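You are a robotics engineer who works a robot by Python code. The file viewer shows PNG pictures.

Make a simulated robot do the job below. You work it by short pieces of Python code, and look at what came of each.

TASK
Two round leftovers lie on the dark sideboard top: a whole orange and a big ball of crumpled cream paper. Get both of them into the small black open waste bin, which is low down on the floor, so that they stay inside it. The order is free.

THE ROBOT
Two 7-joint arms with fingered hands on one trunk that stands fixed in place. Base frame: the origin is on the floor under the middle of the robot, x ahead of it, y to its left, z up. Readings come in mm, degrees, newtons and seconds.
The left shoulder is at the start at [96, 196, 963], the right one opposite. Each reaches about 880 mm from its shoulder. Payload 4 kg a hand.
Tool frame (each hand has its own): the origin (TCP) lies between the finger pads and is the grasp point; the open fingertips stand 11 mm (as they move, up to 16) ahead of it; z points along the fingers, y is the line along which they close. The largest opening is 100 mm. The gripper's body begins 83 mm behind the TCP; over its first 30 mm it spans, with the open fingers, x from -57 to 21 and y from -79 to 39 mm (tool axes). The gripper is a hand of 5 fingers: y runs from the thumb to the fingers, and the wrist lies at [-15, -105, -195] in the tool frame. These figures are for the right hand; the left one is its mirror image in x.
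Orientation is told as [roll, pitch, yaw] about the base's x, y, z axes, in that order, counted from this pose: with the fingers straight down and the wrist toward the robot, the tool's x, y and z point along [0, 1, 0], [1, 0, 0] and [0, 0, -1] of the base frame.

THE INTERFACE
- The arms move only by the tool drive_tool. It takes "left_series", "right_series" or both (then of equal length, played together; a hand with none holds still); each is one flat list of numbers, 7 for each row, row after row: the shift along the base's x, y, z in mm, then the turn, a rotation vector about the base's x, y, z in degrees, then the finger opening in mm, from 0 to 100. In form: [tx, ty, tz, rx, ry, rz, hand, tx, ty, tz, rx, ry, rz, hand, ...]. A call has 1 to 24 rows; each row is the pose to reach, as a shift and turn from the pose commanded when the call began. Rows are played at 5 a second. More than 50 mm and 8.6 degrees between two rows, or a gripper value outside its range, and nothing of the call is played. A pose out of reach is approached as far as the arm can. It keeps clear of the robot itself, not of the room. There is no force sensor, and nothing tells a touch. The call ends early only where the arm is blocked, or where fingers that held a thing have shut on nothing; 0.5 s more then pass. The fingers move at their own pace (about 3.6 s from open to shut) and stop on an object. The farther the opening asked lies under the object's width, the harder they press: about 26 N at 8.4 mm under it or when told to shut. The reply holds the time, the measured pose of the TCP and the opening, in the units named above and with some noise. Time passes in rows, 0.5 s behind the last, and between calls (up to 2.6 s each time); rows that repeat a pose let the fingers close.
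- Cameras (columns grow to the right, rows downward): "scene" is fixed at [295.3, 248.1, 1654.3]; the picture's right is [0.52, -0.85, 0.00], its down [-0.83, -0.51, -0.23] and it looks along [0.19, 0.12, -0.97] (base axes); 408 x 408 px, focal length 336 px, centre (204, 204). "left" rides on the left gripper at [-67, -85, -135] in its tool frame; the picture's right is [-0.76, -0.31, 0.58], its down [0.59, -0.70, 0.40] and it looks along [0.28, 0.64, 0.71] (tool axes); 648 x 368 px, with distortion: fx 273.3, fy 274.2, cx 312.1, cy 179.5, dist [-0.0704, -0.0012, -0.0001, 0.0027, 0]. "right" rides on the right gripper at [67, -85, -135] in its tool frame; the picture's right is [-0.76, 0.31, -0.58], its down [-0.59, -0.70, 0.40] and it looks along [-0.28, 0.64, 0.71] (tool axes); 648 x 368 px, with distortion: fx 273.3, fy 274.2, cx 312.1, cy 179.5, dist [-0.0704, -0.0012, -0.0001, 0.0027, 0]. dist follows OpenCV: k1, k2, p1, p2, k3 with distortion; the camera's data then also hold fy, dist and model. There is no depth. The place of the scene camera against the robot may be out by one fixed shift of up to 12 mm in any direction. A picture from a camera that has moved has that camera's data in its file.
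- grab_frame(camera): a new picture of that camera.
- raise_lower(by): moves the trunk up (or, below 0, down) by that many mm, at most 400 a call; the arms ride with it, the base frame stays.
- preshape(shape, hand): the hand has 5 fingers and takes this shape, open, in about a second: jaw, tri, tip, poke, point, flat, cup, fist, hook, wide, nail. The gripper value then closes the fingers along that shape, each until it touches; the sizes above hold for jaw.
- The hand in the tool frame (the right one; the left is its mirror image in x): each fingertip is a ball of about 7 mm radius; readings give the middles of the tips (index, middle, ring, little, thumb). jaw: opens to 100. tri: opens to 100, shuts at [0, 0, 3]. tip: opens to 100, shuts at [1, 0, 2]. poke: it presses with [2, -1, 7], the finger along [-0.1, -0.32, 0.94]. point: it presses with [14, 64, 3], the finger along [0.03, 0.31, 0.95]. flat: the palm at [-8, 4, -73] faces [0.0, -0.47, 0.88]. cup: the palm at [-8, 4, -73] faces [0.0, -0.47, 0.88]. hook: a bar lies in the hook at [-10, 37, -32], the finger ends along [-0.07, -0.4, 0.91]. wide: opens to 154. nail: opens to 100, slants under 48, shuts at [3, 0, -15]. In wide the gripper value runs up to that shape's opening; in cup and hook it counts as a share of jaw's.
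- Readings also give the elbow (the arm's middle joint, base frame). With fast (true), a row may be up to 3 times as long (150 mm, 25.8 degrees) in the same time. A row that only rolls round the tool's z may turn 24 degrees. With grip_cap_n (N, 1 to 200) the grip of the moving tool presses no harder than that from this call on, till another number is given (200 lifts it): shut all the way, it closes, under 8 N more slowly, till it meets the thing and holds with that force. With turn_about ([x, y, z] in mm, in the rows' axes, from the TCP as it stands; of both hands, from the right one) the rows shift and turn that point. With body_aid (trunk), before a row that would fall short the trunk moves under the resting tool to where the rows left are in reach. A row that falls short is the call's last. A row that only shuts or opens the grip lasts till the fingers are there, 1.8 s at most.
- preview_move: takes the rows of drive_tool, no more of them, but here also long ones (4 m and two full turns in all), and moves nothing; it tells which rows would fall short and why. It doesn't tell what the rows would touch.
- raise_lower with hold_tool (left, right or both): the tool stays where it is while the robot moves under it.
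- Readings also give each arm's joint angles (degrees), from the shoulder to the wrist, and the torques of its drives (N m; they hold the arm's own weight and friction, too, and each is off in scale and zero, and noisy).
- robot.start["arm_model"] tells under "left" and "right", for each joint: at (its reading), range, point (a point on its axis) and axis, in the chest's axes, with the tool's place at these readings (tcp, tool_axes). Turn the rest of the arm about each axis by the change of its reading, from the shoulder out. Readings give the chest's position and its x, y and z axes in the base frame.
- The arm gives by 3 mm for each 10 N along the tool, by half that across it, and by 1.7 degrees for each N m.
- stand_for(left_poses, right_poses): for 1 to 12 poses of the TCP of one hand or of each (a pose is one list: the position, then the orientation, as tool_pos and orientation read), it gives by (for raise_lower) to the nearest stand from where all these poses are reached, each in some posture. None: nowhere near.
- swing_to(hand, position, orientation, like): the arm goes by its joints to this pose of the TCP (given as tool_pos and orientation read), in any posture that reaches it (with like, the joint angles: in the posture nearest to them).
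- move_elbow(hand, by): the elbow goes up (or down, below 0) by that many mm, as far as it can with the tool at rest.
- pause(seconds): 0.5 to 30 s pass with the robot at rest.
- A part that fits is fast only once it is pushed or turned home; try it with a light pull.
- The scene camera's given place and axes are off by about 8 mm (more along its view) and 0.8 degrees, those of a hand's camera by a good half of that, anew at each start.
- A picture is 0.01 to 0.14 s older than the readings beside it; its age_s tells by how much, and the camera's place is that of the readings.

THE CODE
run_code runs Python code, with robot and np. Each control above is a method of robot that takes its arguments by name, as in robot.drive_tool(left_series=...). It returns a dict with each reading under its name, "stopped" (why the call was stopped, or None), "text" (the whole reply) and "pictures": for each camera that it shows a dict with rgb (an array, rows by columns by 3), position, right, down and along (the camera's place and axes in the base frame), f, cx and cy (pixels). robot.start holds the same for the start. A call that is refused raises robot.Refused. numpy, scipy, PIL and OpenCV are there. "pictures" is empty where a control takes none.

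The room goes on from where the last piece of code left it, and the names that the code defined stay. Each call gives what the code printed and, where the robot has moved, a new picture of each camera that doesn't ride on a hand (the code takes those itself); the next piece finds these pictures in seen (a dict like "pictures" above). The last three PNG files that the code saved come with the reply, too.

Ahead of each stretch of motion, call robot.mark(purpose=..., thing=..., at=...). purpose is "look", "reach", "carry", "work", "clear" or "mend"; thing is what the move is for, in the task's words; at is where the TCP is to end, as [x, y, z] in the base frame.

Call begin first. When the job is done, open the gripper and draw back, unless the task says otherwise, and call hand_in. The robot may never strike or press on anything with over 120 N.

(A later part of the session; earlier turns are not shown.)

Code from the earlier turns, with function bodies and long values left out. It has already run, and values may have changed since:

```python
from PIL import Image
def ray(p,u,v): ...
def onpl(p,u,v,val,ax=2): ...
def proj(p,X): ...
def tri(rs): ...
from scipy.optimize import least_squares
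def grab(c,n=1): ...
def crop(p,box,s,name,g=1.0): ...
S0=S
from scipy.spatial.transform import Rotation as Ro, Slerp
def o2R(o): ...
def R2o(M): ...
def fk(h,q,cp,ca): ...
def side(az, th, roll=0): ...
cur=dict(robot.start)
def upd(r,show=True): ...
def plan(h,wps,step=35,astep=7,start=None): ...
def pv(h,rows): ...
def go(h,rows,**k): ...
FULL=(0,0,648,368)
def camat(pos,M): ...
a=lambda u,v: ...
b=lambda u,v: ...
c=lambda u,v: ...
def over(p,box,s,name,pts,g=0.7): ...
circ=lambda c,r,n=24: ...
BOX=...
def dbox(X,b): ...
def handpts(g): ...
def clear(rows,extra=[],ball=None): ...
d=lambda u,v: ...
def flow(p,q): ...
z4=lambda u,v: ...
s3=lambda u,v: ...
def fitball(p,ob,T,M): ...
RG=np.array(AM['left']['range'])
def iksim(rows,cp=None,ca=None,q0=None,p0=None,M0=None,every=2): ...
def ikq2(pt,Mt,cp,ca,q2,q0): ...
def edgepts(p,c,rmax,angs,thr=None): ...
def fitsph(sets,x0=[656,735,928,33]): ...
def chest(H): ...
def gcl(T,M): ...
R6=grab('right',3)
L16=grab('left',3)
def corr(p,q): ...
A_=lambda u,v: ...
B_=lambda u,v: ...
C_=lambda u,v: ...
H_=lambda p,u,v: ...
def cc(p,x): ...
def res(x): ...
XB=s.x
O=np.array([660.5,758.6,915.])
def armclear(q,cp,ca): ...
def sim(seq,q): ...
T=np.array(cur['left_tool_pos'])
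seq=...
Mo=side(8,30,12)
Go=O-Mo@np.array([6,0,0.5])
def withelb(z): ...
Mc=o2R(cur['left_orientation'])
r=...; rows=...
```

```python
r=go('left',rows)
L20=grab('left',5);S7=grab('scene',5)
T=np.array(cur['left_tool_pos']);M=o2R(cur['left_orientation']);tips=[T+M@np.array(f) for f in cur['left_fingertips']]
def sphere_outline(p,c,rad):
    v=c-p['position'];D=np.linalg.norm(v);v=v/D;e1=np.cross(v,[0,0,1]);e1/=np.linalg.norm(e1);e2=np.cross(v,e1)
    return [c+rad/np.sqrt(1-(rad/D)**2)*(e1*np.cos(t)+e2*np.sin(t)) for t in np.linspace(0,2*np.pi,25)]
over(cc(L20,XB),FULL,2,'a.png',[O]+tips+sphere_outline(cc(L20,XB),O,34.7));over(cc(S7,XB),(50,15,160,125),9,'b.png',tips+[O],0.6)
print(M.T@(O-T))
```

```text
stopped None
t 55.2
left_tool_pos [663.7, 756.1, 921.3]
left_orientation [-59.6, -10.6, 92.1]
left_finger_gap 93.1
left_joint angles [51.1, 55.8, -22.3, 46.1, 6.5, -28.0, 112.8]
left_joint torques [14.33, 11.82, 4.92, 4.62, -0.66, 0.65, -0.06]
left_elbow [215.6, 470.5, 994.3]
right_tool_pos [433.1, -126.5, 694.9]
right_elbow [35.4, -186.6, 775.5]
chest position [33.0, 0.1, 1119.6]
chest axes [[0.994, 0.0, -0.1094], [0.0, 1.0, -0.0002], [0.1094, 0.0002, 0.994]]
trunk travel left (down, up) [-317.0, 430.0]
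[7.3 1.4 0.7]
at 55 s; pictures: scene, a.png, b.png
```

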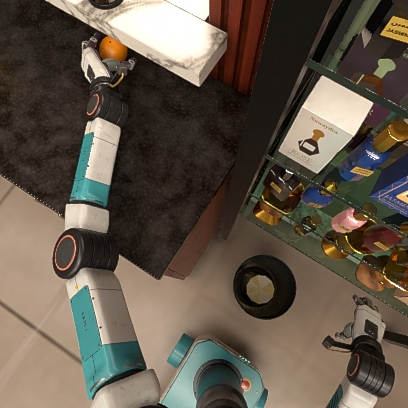

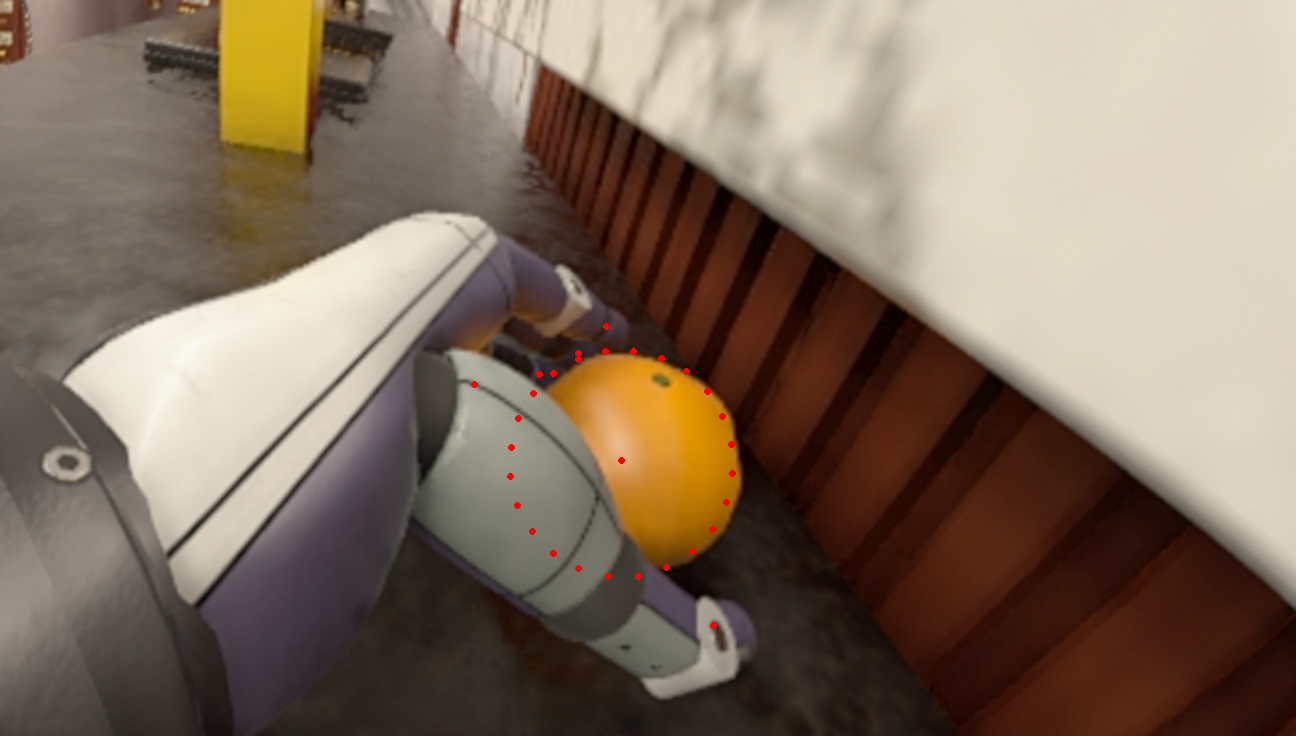

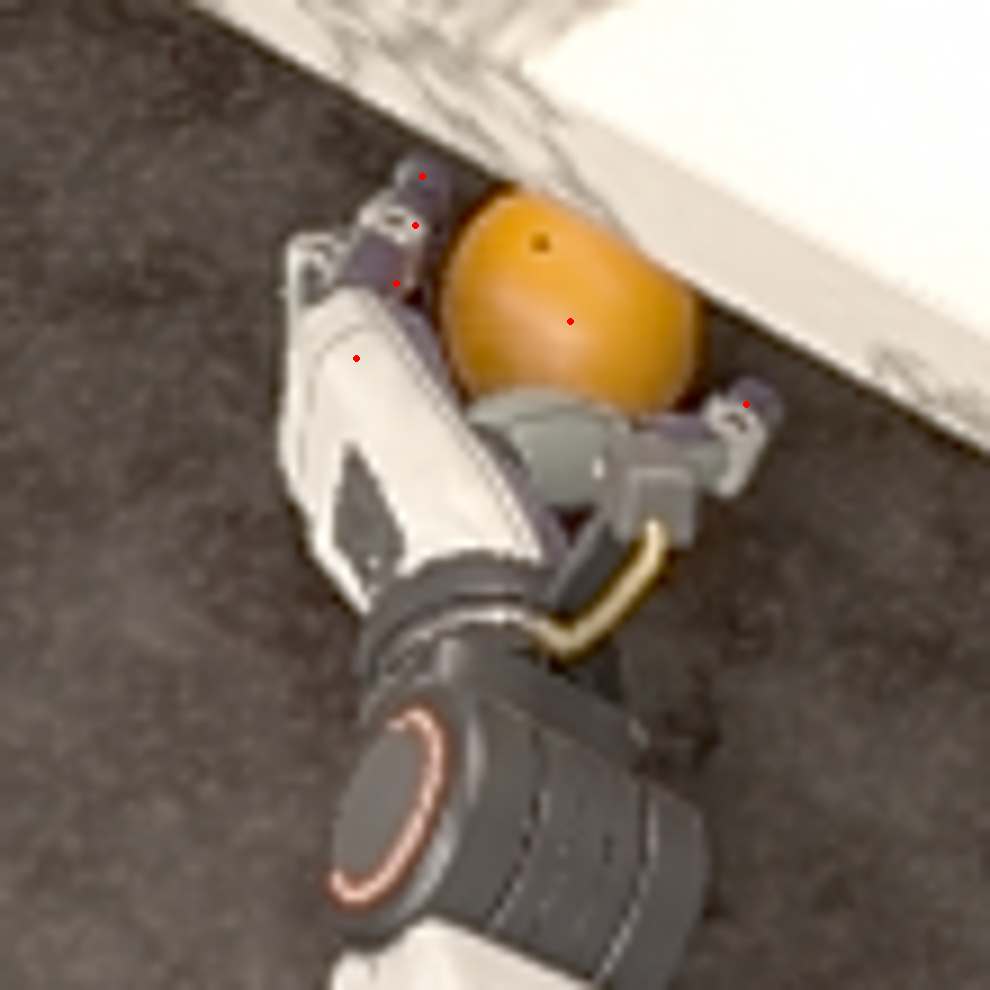

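```python
r=go('left',[[0,0,0,0,0,0,40]]*2,grip_cap_n=18);print(r['left_fingertips'])
L21=grab('left',3);over(cc(L21,XB),FULL,2,'a.png',sphere_outline(cc(L21,XB),O,34.7))
```

```text
stopped None
t 56.9
left_tool_pos [663.5, 756.1, 921.3]
left_orientation [-59.7, -10.6, 92.1]
left_finger_gap 58.1
left_joint angles [51.0, 55.9, -22.3, 46.1, 6.4, -28.0, 112.8]
left_joint torques [14.93, 12.02, 4.52, 4.04, -0.54, 0.7, -0.09]
left_elbow [215.6, 470.5, 994.3]
right_tool_pos [433.1, -126.6, 694.9]
right_elbow [35.4, -186.6, 775.5]
chest position [33.0, 0.0, 1119.6]
chest axes [[0.994, 0.0, -0.1094], [0.0, 1.0, -0.0001], [0.1094, 0.0001, 0.994]]
trunk travel left (down, up) [-317.0, 430.0]
[[-6.2, 36.0, 3.1], [11.6, 39.1, 2.9], [28.0, 33.0, 1.2], [41.6, 31.8, -11.6], [-1.2, -37.7, 2.7]]
at 57 s; pictures: scene, a.png
```

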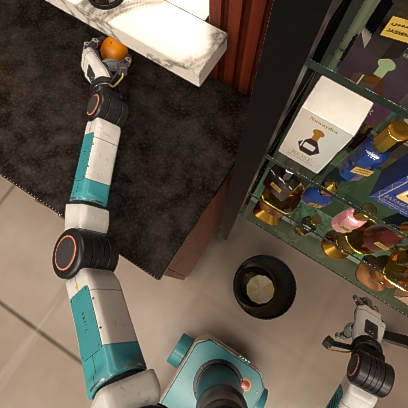

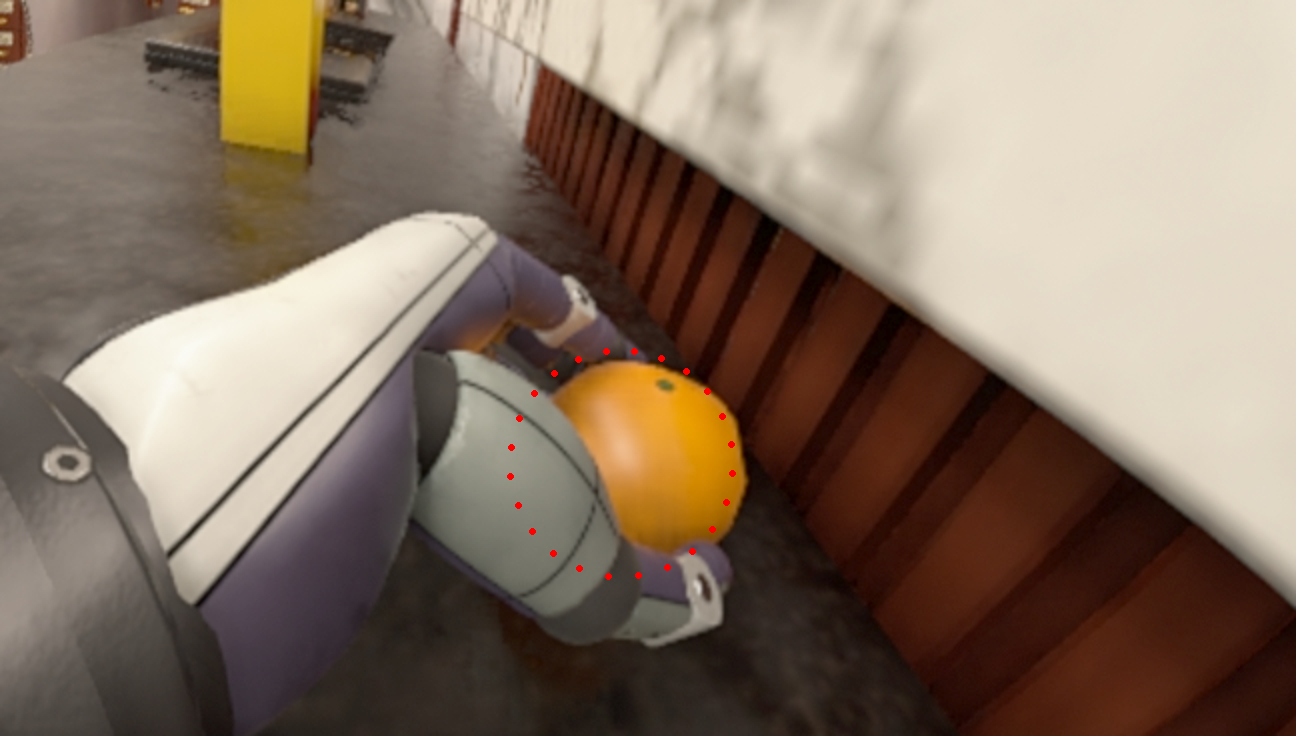

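```python
def simrows(rows,every=2):
    p0=np.array(cur['left_tool_pos']);M0=o2R(cur['left_orientation']);q=np.array(cur['left_joint angles']);cp=np.array(cur['chest position']);ca=cur['chest axes']
    rc=np.array(cur['right_tool_pos'])+o2R(cur['right_orientation'])@[70,-92,-143];worst=[999,999,999]
    for i,r_ in enumerate(rows):
        Mt=Ro.from_rotvec(r_[3:6],degrees=True).as_matrix()@M0;pt=p0+r_[:3];qp=q.copy()
        def f(q):
            T,M,_=fk('left',q,cp,ca);return np.r_[T-pt,3*Ro.from_matrix(M@Mt.T).as_rotvec(degrees=True),0.05*(q-qp)]
        s=least_squares(f,q,bounds=(RG[:,0],RG[:,1]));q=s.x;c_=[*armclear(q,cp,ca),int(np.linalg.norm(pt+Mt@[-70,-92,-143]-rc))];worst=np.minimum(worst,c_)
        if i%every==0 or i==len(rows)-1:print(i,pt,q,round(np.linalg.norm(s.fun[:6]),1),fk('left',q,cp,ca)[2][3],c_)
    return worst
OR=[('orange',[6,0,4],36)]
rows=plan('left',[([655,755,934],Mo,40),([615,748,948],Mo,40),([570,712,968],side(4,30,12),40)],step=18)
clear(rows);w=simrows(rows)
if pv('left',rows) and min(w)>30:
    robot.mark(purpose='carry',thing='orange',at=[415,40,200])
    r=go('left',rows);print(r['left_fingertips'])
    L22=grab('left',3);T=np.array(cur['left_tool_pos']);M=o2R(cur['left_orientation']);over(cc(L22,XB),FULL,2,'a.png',sphere_outline(cc(L22,XB),T+M@[7.3,1.4,.7],34.7))
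    wps=[([490,540,985],side(6,32,10),40),([450,350,980],side(10,38,6),40),([445,235,955],side(5,48,2),40),([432,170,850],side(-22,66,0),40),([420,110,720],side(-55,82,0),40)]
    rows=plan('left',wps,step=40);clear(rows,OR);pv('left',rows);print(simrows(rows))
```

```text
{'top': (12.2, 'lit', 0), 'post': (253.7, 'wrist', 7), 'glass': (299.2, 'wrist', 7), 'shelf': (26.9, 'mcp1', 0), 'bin': (773.6, 'wrist', 0)}
0 [659.8 755.6 928.3] [ 50.3  57.1 -22.3  48.    8.1 -29.1 112.3] 0.0 [209.1 477.9 996.2] [51, 53, 761]
2 [631.6 751.6 943.1] [ 41.2  63.4 -19.4  59.7  11.  -34.  116.6] 0.0 [ 169.   498.5 1000.7] [71, 64, 753]
4 [598.9 740.4 954.5] [ 28.1  71.1 -14.5  71.5  12.7 -37.3 124.7] 0.0 [ 123.9  518.3 1018.6] [112, 85, 739]
6 [574.8 718.1 965.5] [ 10.5  80.2  -6.9  81.5  13.8 -37.2 136. ] 0.0 [  87.2  533.7 1058.2] [166, 103, 719]
7 [570. 712. 968.] [  3.5  82.8  -2.7  83.6  13.5 -36.8 139.7] 0.0 [  80.7  536.4 1071.5] [180, 105, 714]
8 every row is in reach
left fingertips at the last pose, as now bent (base frame): [[578.0, 747.0, 978.0], [568.0, 752.0, 964.0], [558.0, 749.0, 950.0], [539.0, 750.0, 944.0], [571.0, 675.0, 961.0]]
stopped None
t 59.5
left_tool_pos [568.9, 711.4, 967.5]
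left_orientation [-59.6, -10.4, 88.0]
left_finger_gap 56.9
left_joint angles [3.5, 86.1, -6.5, 84.1, 12.5, -36.2, 145.5]
left_joint torques [9.63, 18.69, 9.27, 0.26, -0.94, 0.11, 0.0]
left_elbow [81.3, 539.1, 1087.5]
right_tool_pos [433.2, -126.5, 694.9]
right_elbow [33.9, -186.3, 772.9]
chest position [33.5, 0.1, 1118.6]
chest axes [[0.9939, 0.0, -0.1102], [-0.0001, 1.0, -0.0003], [0.1102, 0.0003, 0.9939]]
trunk travel left (down, up) [-317.0, 430.0]
[[-6.1, 34.8, 3.5], [11.6, 39.1, 2.9], [28.0, 33.0, 1.2], [41.6, 31.8, -11.6], [0.5, -37.9, 3.1]]
{'top': (43.8, 'orange', 0), 'post': (46.3, 'orange', 10), 'glass': (47.0, 'orange', 11), 'shelf': (51.8, 'orange', 0), 'bin': (372.0, 'orange', 23)}
24 left hand would fall short: row 10, 11, 12, 13, 14, 15, 16, 17, 18 (row 10: joint 4 at its end (1 is at the shoulder); short by 30.0 mm and 1.0 degrees; another posture of the arm reaches the last pose; with body_aid the robot looks for a place from which the rows are in reach)
left fingertips at the last pose, as now bent (base frame): [[453.0, 125.0, 717.0], [447.0, 141.0, 716.0], [432.0, 152.0, 716.0], [422.0, 164.0, 727.0], [390.0, 88.0, 718.0]]
0 [560.7 697.5 969.9] [  5.3  94.6 -17.8  88.7   8.8 -37.3 161.3] 0.1 [  82.3  539.  1134.3] [230, 107, 699]
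2 [526.8 633.9 979.1] [ 19.3 103.6 -37.  106.6   8.1 -48.8 172. ] 0.1 [  62.5  534.  1183.5] [282, 119, 640]
4 [496.6 561.  984.7] [ 25.7 105.7 -41.1 122.7  11.3 -63.2 172. ] 0.0 [  50.2  532.  1193.6] [297, 130, 575]
6 [474.6 485.2 984.5] [ 25.8  99.8 -35.6 135.2  14.9 -82.2 168.3] 0.0 [  62.7  537.4 1163.2] [265, 136, 510]
8 [457.  406.7 982.5] [  33.5   79.6  -34.   143.6   13.2 -108.9  156.1] 0.1 [ 111.4  530.7 1058.1] [151, 135, 448]
10 [448.7 327.  978. ] [ 100.9   70.7 -100.5  144.    33.4 -115.   172. ] 20.6 [ 194.5  510.3 1122.2] [177, 174, 394]
12 [445.8 245.6 959.8] [  96.4   61.8  -92.8  144.    44.2 -115.   172. ] 38.7 [ 242.1  484.2 1115.2] [166, 181, 344]
14 [440.8 206.4 925.3] [  93.8   54.9  -94.5  142.9   46.7 -115.   172. ] 31.5 [ 275.   459.3 1104.2] [155, 166, 303]
16 [434.5 180.8 872.5] [  90.9   46.9 -102.   140.9   43.6 -115.   172. ] 3.4 [ 307.6  426.3 1086.2] [137, 137, 251]
18 [429.2 156.  823.1] [  88.5   44.1 -107.6  138.1   38.5 -107.6  163.4] 0.0 [ 315.8  414.2 1071.1] [122, 114, 199]
20 [424.5 132.7 774.4] [  86.6   40.5 -113.3  133.7   33.7 -100.2  154. ] 0.0 [ 326.1  397.6 1057.3] [108, 93, 144]
22 [420.8 113.9 730. ] [  84.9   36.3 -118.5  128.7   29.3  -93.9  145.5] 0.0 [ 336.7  377.8 1044.3] [95, 76, 96]
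23 [420. 110. 720.] [  84.5   35.3 -119.7  127.5   28.3  -92.4  143.7] 0.0 [ 339.   372.9 1041.2] [92, 73, 86]
[92 73 86]
at 60 s; pictures: scene, a.png
```

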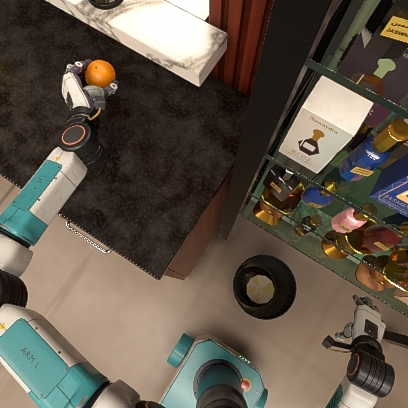

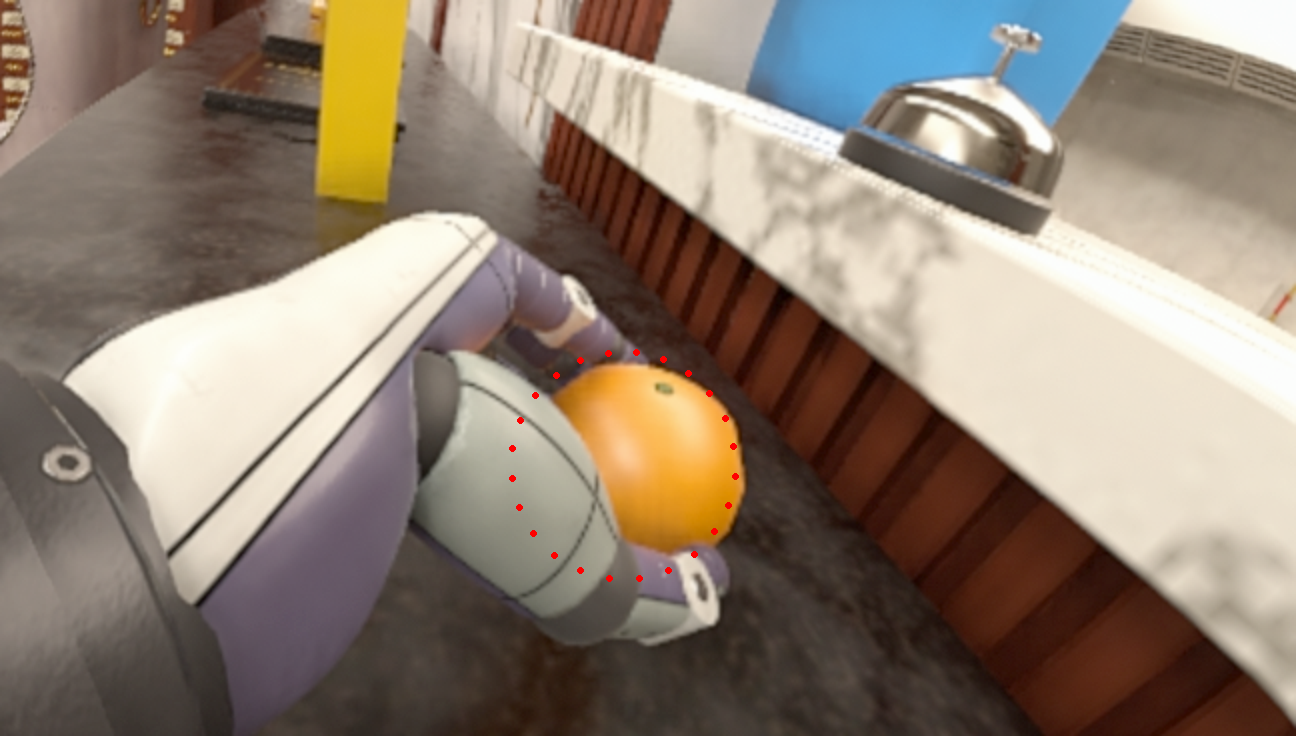

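```python
save=dict(cur)
wps=[([490,540,968],side(0,32,8),40),([450,345,962],side(-4,35,5),40),([438,230,945],side(-10,42,2),40),([428,170,850],side(-30,62,0),40),([420,110,720],side(-60,82,0),40)]
rows=plan('left',wps,step=40);clear(rows,OR)
for H in (1210,1250):
    q=sim([(T,M,h) for h in np.linspace(1119,H,5)],np.array(save['left_joint angles']))
    cur['left_joint angles']=q;cur['chest position'],cur['chest axes']=chest(H)
    print(simrows(rows,3));cur.update(save)
```

```text
{'top': (35.4, 'orange', 10), 'post': (47.4, 'orange', 10), 'glass': (50.1, 'orange', 11), 'shelf': (53.1, 'orange', 0), 'bin': (372.0, 'orange', 22)}
[568.9 711.4 967.5] 1119 [  4.9  85.2  -6.8  83.8  12.4 -36.3 144.4] 0.0 [  80.9  537.8 1083.6] (190, 104)
[568.9 711.4 967.5] 1141 [  8.9  80.1  -9.4  81.8   9.6 -35.9 141.5] 0.0 [  80.9  533.3 1077.9] (185, 104)
[568.9 711.4 967.5] 1164 [ 10.7  76.1 -11.   79.5   6.4 -35.  140.5] 0.0 [  82.2  527.8 1078.6] (185, 104)
[568.9 711.4 967.5] 1187 [ 11.8  72.5 -12.1  77.    3.1 -33.7 140.2] 0.0 [  84.3  521.4 1081.8] (186, 104)
[568.9 711.4 967.5] 1210 [ 12.7  69.  -12.8  74.1  -0.3 -32.1 140.3] 0.0 [  87.1  514.  1086.4] (188, 104)
0 [560.5 697.2 967.6] [  7.4  70.5 -10.2  79.   -0.9 -34.7 143.3] 0.0 [  75.1  517.9 1092.3] [200, 106, 699]
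3 [509.3 595.  968. ] [-22.1  70.5  12.3 106.   -2.6 -51.  148.4] 0.0 [  17.   521.8 1098.6] [244, 114, 607]
6 [474.4 479.9 967.3] [-23.1  66.7   8.6 126.   -5.9 -69.  148.2] 0.0 [   5.3  513.2 1078. ] [239, 121, 509]
9 [452.1 359.8 962.8] [ -5.7  55.7 -12.6 138.6 -13.8 -88.6 140.5] 0.0 [  35.2  475.9 1008. ] [173, 109, 413]
12 [438.8 236.6 947.3] [   9.5   38.   -32.7  141.8  -22.9 -105.9  127.4] 0.0 [ 92.8 394.4 933.1] [89, 64, 329]
15 [430.3 184.2 880.6] [  12.    35.5  -39.1  136.1  -14.3 -104.5  117.5] 0.0 [104.2 379.9 925.7] [76, 49, 260]
18 [424.4 145.2 801.8] [ 14.3  34.9 -46.5 126.1  -8.  -96.3 106.5] 0.0 [114.  374.2 924.6] [66, 34, 176]
21 [420.4 113.9 730.3] [ 18.   32.9 -55.6 114.7  -6.6 -87.1  94.5] 0.0 [130.5 361.6 922. ] [50, 21, 97]
22 [420. 110. 720.] [ 18.6  32.6 -56.9 112.9  -6.6 -85.5  92.7] 0.0 [133.  359.4 921.6] [47, 20, 87]
[47 20 87]
[568.9 711.4 967.5] 1119 [  4.9  85.2  -6.8  83.8  12.4 -36.3 144.4] 0.0 [  80.9  537.8 1083.6] (190, 104)
[568.9 711.4 967.5] 1151 [  9.8  78.3 -10.3  80.9   8.2 -35.5 141. ] 0.0 [  81.4  531.  1077.9] (185, 104)
[568.9 711.4 967.5] 1184 [ 11.7  72.9 -12.1  77.3   3.5 -33.8 140.3] 0.0 [  84.   522.3 1081.5] (186, 104)
[568.9 711.4 967.5] 1217 [ 13.   67.9 -13.1  73.2  -1.4 -31.5 140.4] 0.0 [  88.1  511.5 1088.3] (189, 104)
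[568.9 711.4 967.5] 1250 [ 14.2  63.  -13.4  68.2  -6.8 -28.6 141. ] 0.0 [  93.9  498.6 1097.1] (193, 104)
0 [560.5 697.2 967.6] [  9.5  64.2 -11.3  73.4  -7.  -31.4 143.2] 0.0 [  80.5  502.5 1099.9] [203, 106, 699]
3 [509.3 595.  968. ] [-15.7  67.    2.8 101.2  -8.5 -48.6 150.7] 0.0 [  19.3  512.6 1113.8] [253, 114, 607]
6 [474.4 479.9 967.3] [-19.4  62.8   0.7 121.1 -11.7 -65.9 149.5] 0.0 [   2.2  501.6 1092.9] [251, 121, 509]
9 [452.1 359.8 962.8] [ -8.5  51.7 -14.9 133.3 -19.5 -83.3 141.6] 0.0 [  19.7  460.5 1028.9] [198, 116, 413]
12 [438.8 236.6 947.3] [  3.3  35.9 -31.9 136.5 -26.8 -98.3 129.4] 0.0 [ 62.7 384.5 962.8] [128, 94, 329]
15 [430.3 184.2 880.6] [  6.6  33.9 -38.4 130.4 -17.9 -97.1 118.5] 0.0 [ 78.  371.6 956.7] [111, 78, 260]
18 [424.4 145.2 801.8] [ 10.2  32.9 -45.9 119.7 -11.3 -89.5 106.8] 0.0 [ 94.4 364.3 955.5] [96, 59, 176]
21 [420.4 113.9 730.3] [ 14.7  30.5 -54.8 107.3  -9.5 -80.5  94.7] 0.0 [115.5 348.9 952.4] [76, 44, 97]
22 [420. 110. 720.] [ 15.4  30.1 -56.1 105.3  -9.5 -79.   92.9] 0.0 [118.6 346.3 952. ] [73, 42, 87]
[73 42 87]
at 60 s; pictures: none, as the robot has not moved
```

```python
r=upd(robot.raise_lower(by=110));print(r['left_fingertips'])
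wps=[([490,540,1030],side(0,32,8),40),([450,345,975],side(-4,35,5),40),([438,230,940],side(-10,42,2),40),([428,165,845],side(-30,62,0),40),([420,105,700],side(-60,82,0),40)]
rows=plan('left',wps,step=40);clear(rows,OR);pv('left',rows);print(simrows(rows,3))
```

```text
stopped None
t 61.4
left_tool_pos [570.0, 711.9, 1077.2]
left_orientation [-59.2, -10.2, 87.9]
left_finger_gap 56.9
left_joint angles [18.5, 51.9, 18.7, 80.0, 14.4, -45.0, 89.8]
left_joint torques [12.17, 16.02, 6.03, 6.43, -0.66, 1.48, 0.02]
left_elbow [117.1, 472.8, 1042.8]
right_tool_pos [433.3, -126.1, 805.3]
right_elbow [34.6, -186.1, 883.1]
chest position [14.3, 0.1, 1230.3]
chest axes [[0.9989, 0.0, -0.0461], [-0.0001, 1.0, -0.0005], [0.0461, 0.0005, 0.9989]]
trunk travel left (down, up) [-427.0, 320.0]
[[-6.2, 35.8, 4.3], [10.9, 38.0, 3.7], [28.5, 33.4, -1.0], [41.6, 31.8, -11.6], [1.3, -37.0, 3.1]]
{'top': (43.7, 'orange', 11), 'post': (47.6, 'orange', 10), 'glass': (51.2, 'orange', 12), 'shelf': (39.5, 'orange', 0), 'bin': (352.8, 'orange', 23)}
24 every row is in reach
left fingertips at the last pose, as now bent (base frame): [[454.0, 117.0, 698.0], [448.0, 133.0, 695.0], [434.0, 146.0, 697.0], [426.0, 158.0, 707.0], [387.0, 87.0, 698.0]]
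0 [ 562.   698.4 1073.6] [ 15.5  50.7  20.7  84.2  13.5 -47.   90.9] 0.0 [ 108.   468.5 1031.9] [132, 127, 700]
3 [ 512.4  602.  1047.2] [  1.1  41.1  28.1 108.3   7.9 -58.5  95.4] 0.0 [ 54.2 432.4 979.5] [143, 112, 601]
6 [ 477.8  494.2 1017.3] [ -5.4  30.8  23.8 126.   -1.8 -67.6  99.4] 0.0 [ 21.  382.3 939.8] [160, 101, 493]
9 [455.4 381.6 985.6] [ -8.   20.3  10.3 136.7 -17.4 -74.7 102.1] 0.0 [  4.4 320.1 909.4] [171, 90, 383]
12 [441.4 262.3 953.6] [ -7.3   9.9  -8.3 139.5 -34.  -82.2 101.2] 0.0 [  5.  250.7 890.5] [183, 126, 275]
15 [432.4 192.7 897.5] [ -6.3   8.  -17.1 134.9 -33.2 -87.1  93.8] 0.0 [  9.7 234.7 888. ] [184, 142, 201]
18 [426.1 151.2 817.9] [ -4.6  11.4 -22.1 125.2 -24.8 -85.7  83.8] 0.0 [ 19.2 252.4 889.9] [169, 127, 137]
21 [421.3 116.2 735.1] [ -1.5  14.2 -29.7 111.8 -21.  -78.3  75.1] 0.0 [ 36.1 265.5 892. ] [149, 117, 108]
23 [420. 105. 700.] [  0.3  15.  -33.3 105.5 -20.3 -73.8  71.5] 0.0 [ 45.6 269.  893. ] [138, 114, 123]
[132  90 108]
at 61 s; pictures: scene
```

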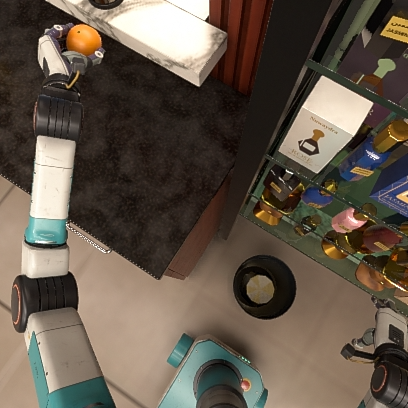

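```python
r=go('left',rows)
if r['stopped'] is None and r['left_finger_gap']>50 and r['left_elbow'][0]<110:
    r=upd(robot.raise_lower(by=-275))
L23=grab('left',3);R7=grab('right',3)
over(cc(L23,XB),FULL,2,'a.png',circ([412.8,42.3,310],121.5,40));over(R7,FULL,2,'b.png',circ([412.8,42.3,310],121.5,40))
print(tri([ray(cc(L16,XB),767/2,486/2),ray(R6,160/2,495/2),ray(cc(S7,XB),259,289)]))
for z in (130,140,150):
    pp=np.array([onpl(cc(L16,XB),u/2,v/2,z) for u,v in [(800,347),(876,378),(928,457),(924,555),(862,635),(773,654),(645,555),(640,479),(667,405),(724,361)]]);print(z,np.linalg.norm(pp-onpl(cc(L16,XB),767/2,486/2,z),axis=1))
```

```text
stopped None
t 66.6
left_tool_pos [418.8, 105.1, 702.0]
left_orientation [-8.2, -0.1, 29.9]
left_finger_gap 56.9
left_joint angles [1.3, 17.0, -35.4, 106.3, -19.3, -74.9, 73.7]
left_joint torques [7.61, 0.39, 2.3, 7.82, -0.81, 0.65, 0.03]
left_elbow [56.1, 282.0, 895.7]
right_tool_pos [432.0, -126.3, 805.2]
right_elbow [34.0, -187.2, 883.0]
chest position [14.0, 0.1, 1228.8]
chest axes [[0.9989, 0.0, -0.0461], [0.0, 1.0, 0.0], [0.0461, 0.0, 0.9989]]
trunk travel left (down, up) [-427.0, 320.0]
stopped None
t 70.5
left_tool_pos [419.6, 105.8, 427.2]
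left_orientation [-8.2, -0.2, 29.9]
left_finger_gap 56.6
left_joint angles [-6.9, -4.5, -15.7, 115.5, -31.1, -62.7, 49.3]
left_joint torques [2.51, -2.32, -1.46, 7.55, -0.65, 0.92, 0.03]
left_elbow [-4.4, 162.7, 621.4]
right_tool_pos [432.7, -126.4, 532.2]
right_elbow [31.1, -181.4, 610.8]
chest position [81.4, -1.1, 954.0]
chest axes [[0.9626, 0.0, -0.2709], [0.0, 1.0, -0.0001], [0.2709, 0.0001, 0.9626]]
trunk travel left (down, up) [-152.0, 595.0]
(array([414.6,  36.9, 113.4]), [np.float64(3.746971943779928), np.float64(4.26974638175757), np.float64(2.412539956099734)])
130 [61.9 62.5 62.8 63.  64.4 64.6 66.  63.3 63.5 61.4]
140 [59.2 59.7 60.1 60.3 61.6 61.7 63.1 60.5 60.7 58.7]
150 [56.4 57.  57.3 57.5 58.7 58.9 60.2 57.7 57.9 56. ]
at 70 s; pictures: scene, a.png, b.png
```

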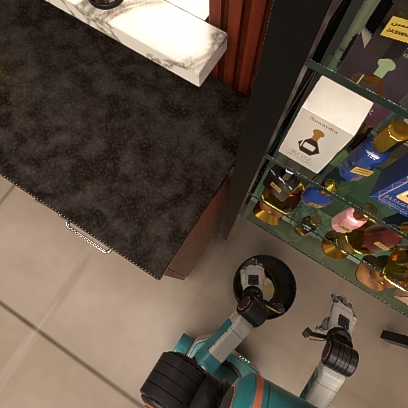

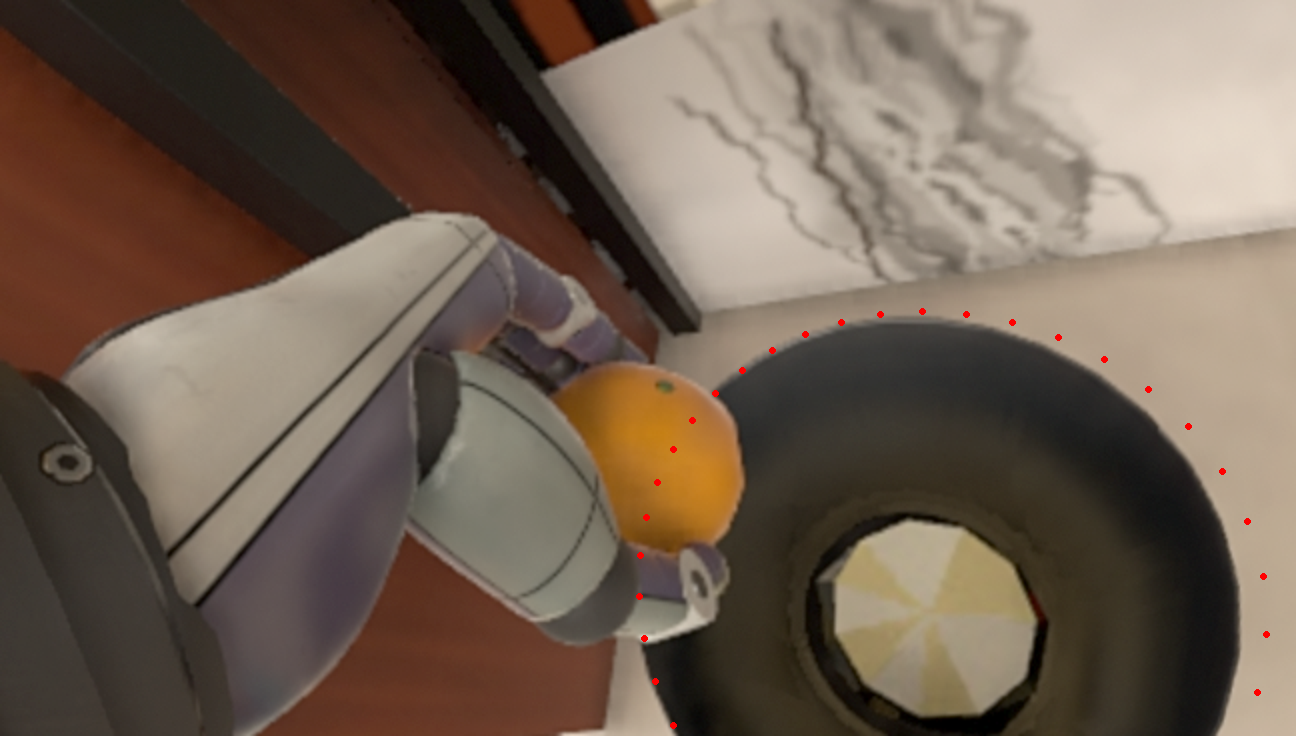

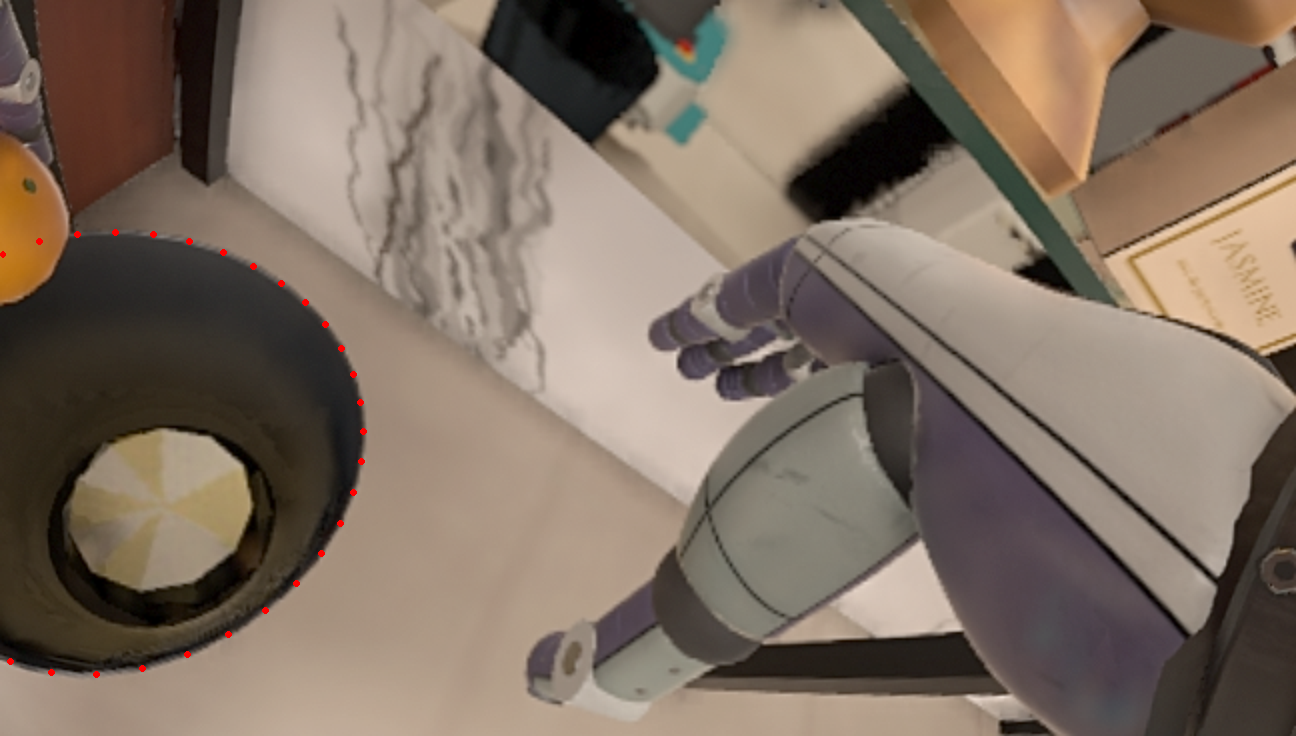

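```python
print(onpl(cc(L23,XB),928/2,617/2,140),onpl(cc(L16,XB),767/2,486/2,140),onpl(R7,162/2,508/2,140))
rows=plan('left',[([420,52,350],o2R([-3,6,6]),40),([416,40,270],o2R([-3,12,-6]),40),([413,37,186],o2R([-3,16,-10]),40)],step=32)
clear(rows,OR);print(simrows(rows,3))
if pv('left',rows):
    r=go('left',rows)
    L24=grab('left',3);R8=grab('right',3);crop(L24,FULL,2,'a.png',0.7);over(R8,FULL,2,'b.png',circ([412.8,42.3,310],121.5,40))
```

```text
[406.4  37.3 140. ] [409.3  34.3 140. ] [406.6  31.7 140. ]
{'top': (160.4, 'mcp4', 0), 'post': (138.5, 'mcp4', 0), 'glass': (134.5, 'palm', 0), 'shelf': (586.0, 'wrist', 0), 'bin': (32.7, 'cam', 9)}
0 [419.7  97.3 420.5] [ -6.   -3.4 -16.7 114.1 -29.7 -62.3  47.4] 0.0 [  0.8 166.1 620.3] [225, 178, 125]
3 [420.   54.2 357.3] [  1.2   1.5 -22.9 100.5 -19.8 -58.4  36.4] 0.0 [ 41.8 192.1 609.4] [177, 164, 168]
6 [415.6  39.4 259.7] [ 11.4   3.9 -27.7  76.5  -6.9 -47.3  26.3] 0.0 [101.4 204.  604.5] [123, 132, 256]
9 [413.  37. 186.] [ 20.6  -0.  -29.3  50.4  -4.1 -34.1  23.9] 0.0 [155.9 180.  609.2] [108, 129, 326]
[108 128 125]
10 every row is in reach
left fingertips at the last pose, as now bent (base frame): [[445.0, 24.0, 171.0], [451.0, 41.0, 169.0], [450.0, 57.0, 174.0], [453.0, 72.0, 185.0], [377.0, 42.0, 192.0]]
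stopped None
t 72.9
left_tool_pos [412.4, 37.6, 184.6]
left_orientation [-2.9, 15.8, -10.0]
left_finger_gap 56.6
left_joint angles [25.0, 5.5, -45.8, 50.0, -0.1, -34.0, 38.2]
left_joint torques [8.26, -2.54, 1.38, 5.76, -0.29, 0.58, 0.01]
left_elbow [175.7, 209.2, 615.8]
right_tool_pos [432.4, -125.5, 530.5]
right_elbow [32.2, -185.3, 611.4]
chest position [81.2, -1.1, 954.4]
chest axes [[0.9627, 0.0, -0.2705], [0.0, 1.0, 0.0], [0.2705, 0.0, 0.9627]]
trunk travel left (down, up) [-152.0, 595.0]
at 73 s; pictures: scene, a.png, b.png
```

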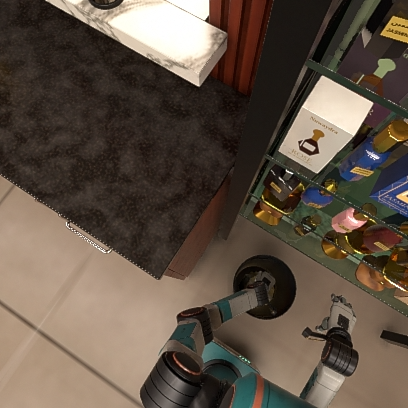

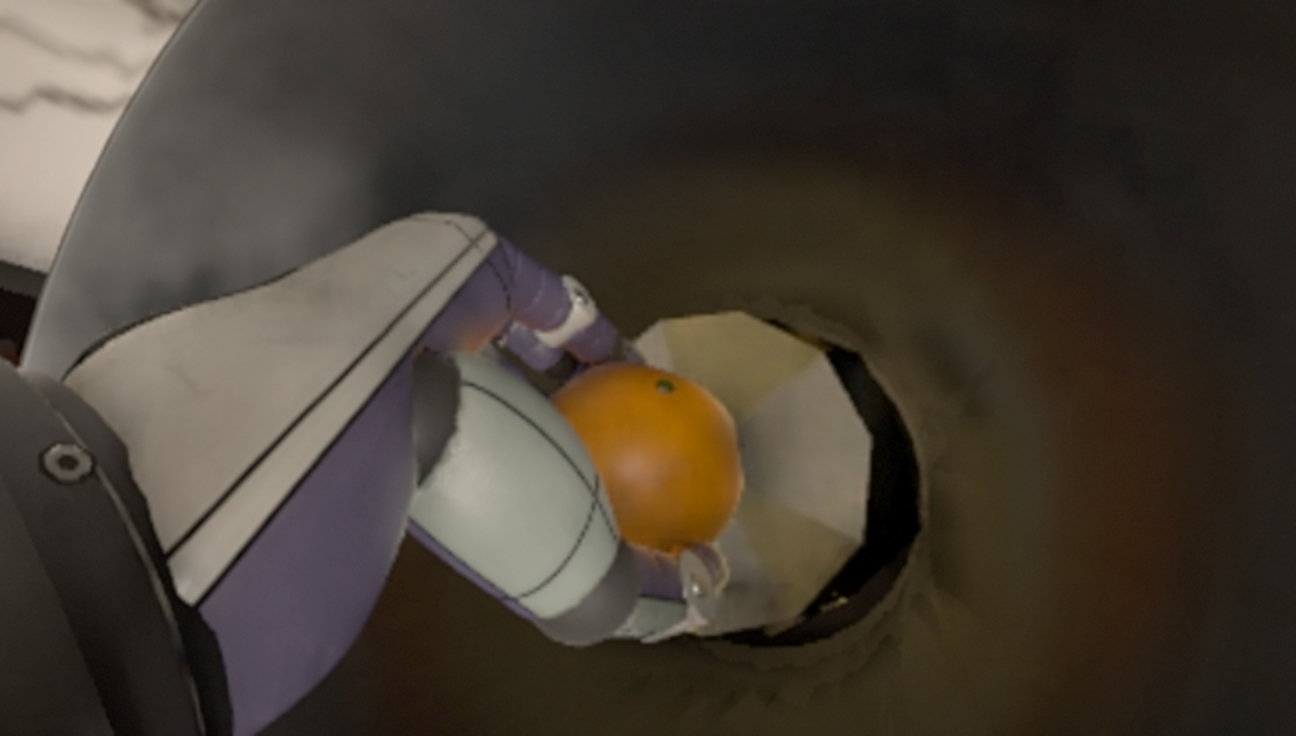

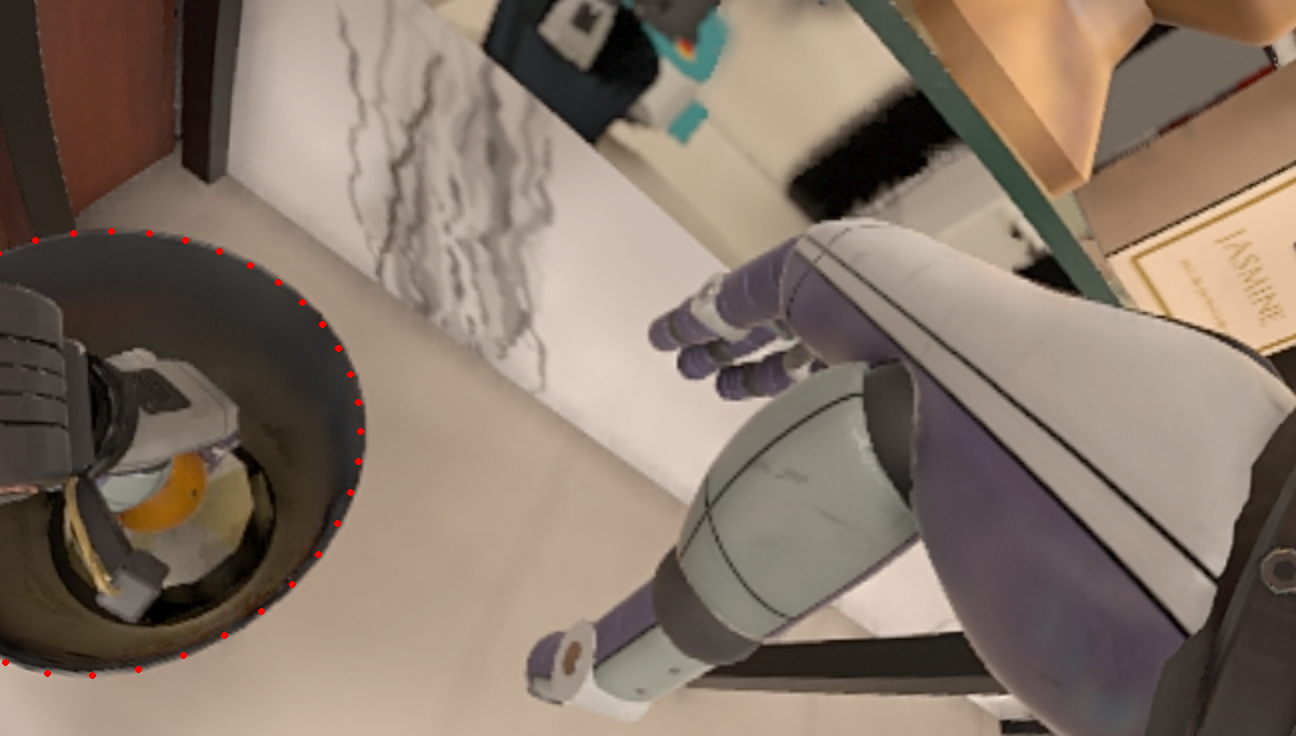

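```python
robot.mark(purpose='clear',thing='orange',at=[400,160,520])
rows=plan('left',[([414,39,280],o2R([-3,12,-6]),100),([414,50,385],o2R([0,5,0]),100),([400,160,520],o2R([0,0,5]),100)],step=38,start=92)
rows=np.vstack([[0,0,0,0,0,0,92],rows]);clear(rows);w=simrows(rows,4);print(w)
if pv('left',rows) and min(w)>60:
    r=go('left',rows)
    L25=grab('left',3);R9=grab('right',3);crop(L25,FULL,2,'a.png',0.7);over(R9,FULL,2,'b.png',circ([412.8,42.3,310],121.5,40))
    S9=grab('scene',6);Image.fromarray(np.hstack([S0['rgb'],S9['rgb']])).resize((1632,816),Image.LANCZOS).save('c.png')
```

```text
{'top': (109.2, 'wrist', 11), 'post': (89.4, 'pip4', 11), 'glass': (82.0, 'mcp1', 11), 'shelf': (488.3, 'wrist', 11), 'bin': (28.2, 'pip4', 0)}
0 [412.4  37.6 184.6] [ 25.    5.6 -45.8  49.8  -0.1 -33.8  38.2] 0.0 [176.7 206.8 613.6] [75, 97, 325]
4 [414.   40.7 313.1] [ 13.7  14.9 -41.5  90.4  -7.1 -57.   44.1] 0.0 [111.2 263.9 611.9] [80, 86, 204]
8 [409.9  87.4 457.4] [  6.2  21.6 -36.  121.9 -13.5 -75.9  45.8] 0.0 [ 70.9 304.8 624. ] [105, 83, 99]
11 [400. 160. 520.] [  1.5  32.  -26.1 135.8  -4.8 -80.1  45.2] 0.0 [ 53.7 365.3 653.4] [120, 44, 140]
[66 44 99]
12 every row is in reach
left fingertips at the last pose, as now bent (base frame): [[437.0, 156.0, 516.0], [439.0, 173.0, 516.0], [432.0, 189.0, 520.0], [429.0, 203.0, 532.0], [364.0, 155.0, 517.0]]
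at 73 s; pictures: scene
```

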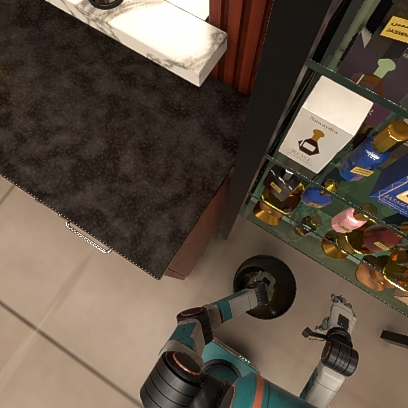

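```python
robot.mark(purpose='clear',thing='orange',at=[395,125,515])
rows=plan('left',[([414,39,280],o2R([-3,12,-6]),100),([412,55,385],o2R([0,5,2]),100),([395,125,515],o2R([0,0,10]),100)],step=38,start=92)
rows=np.vstack([[0,0,0,0,0,0,92],rows]);clear(rows);w=simrows(rows,4);print(w)
if pv('left',rows) and min(w)>50 and w[2]>80:
    r=go('left',rows)
    L25=grab('left',3);R9=grab('right',3);crop(L25,FULL,2,'a.png',0.7);over(R9,FULL,2,'b.png',circ([412.8,42.3,310],121.5,40))
    S9=grab('scene',6);Image.fromarray(np.hstack([S0['rgb'],S9['rgb']])).resize((1632,816),Image.LANCZOS).save('c.png')
```

```text
{'top': (142.7, 'pip4', 11), 'post': (116.6, 'pip4', 11), 'glass': (88.2, 'mcp1', 11), 'shelf': (520.1, 'wrist', 11), 'bin': (28.2, 'pip4', 0)}
0 [412.4  37.6 184.6] [ 25.    5.6 -45.8  49.8  -0.1 -33.8  38.2] 0.0 [176.7 206.8 613.6] [75, 97, 325]
4 [413.9  40.5 303.9] [ 14.3  14.6 -41.6  88.2  -6.3 -55.6  43.8] 0.0 [114.6 262.1 611.7] [78, 85, 212]
8 [407.   78.3 445.5] [  5.7  18.8 -36.7 119.4 -16.9 -76.2  48.1] 0.0 [ 67.  288.4 619.3] [112, 98, 99]
11 [395. 125. 515.] [  2.3  23.7 -31.  134.3 -14.7 -84.9  47.3] 0.0 [ 51.5 318.5 631.3] [123, 82, 99]
[66 81 89]
12 every row is in reach
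left fingertips at the last pose, as now bent (base frame): [[432.0, 124.0, 511.0], [432.0, 141.0, 511.0], [424.0, 156.0, 515.0], [420.0, 171.0, 527.0], [359.0, 117.0, 512.0]]
stopped None
t 77.4
left_tool_pos [397.7, 124.1, 513.1]
left_orientation [0.0, 0.4, 9.9]
left_finger_gap 98.3
left_joint angles [3.6, 24.4, -32.0, 133.9, -13.9, -85.7, 48.3]
left_joint torques [4.44, 1.4, 1.91, 6.57, -0.57, 0.45, -0.07]
left_elbow [60.2, 325.4, 632.6]
right_tool_pos [432.3, -125.5, 530.4]
right_elbow [32.2, -185.3, 611.4]
chest position [81.1, -1.1, 954.4]
chest axes [[0.9628, 0.0, -0.2704], [0.0, 1.0, 0.0], [0.2704, 0.0, 0.9628]]
trunk travel left (down, up) [-152.0, 595.0]
at 77 s; pictures: scene, a.png, b.png, c.png
```

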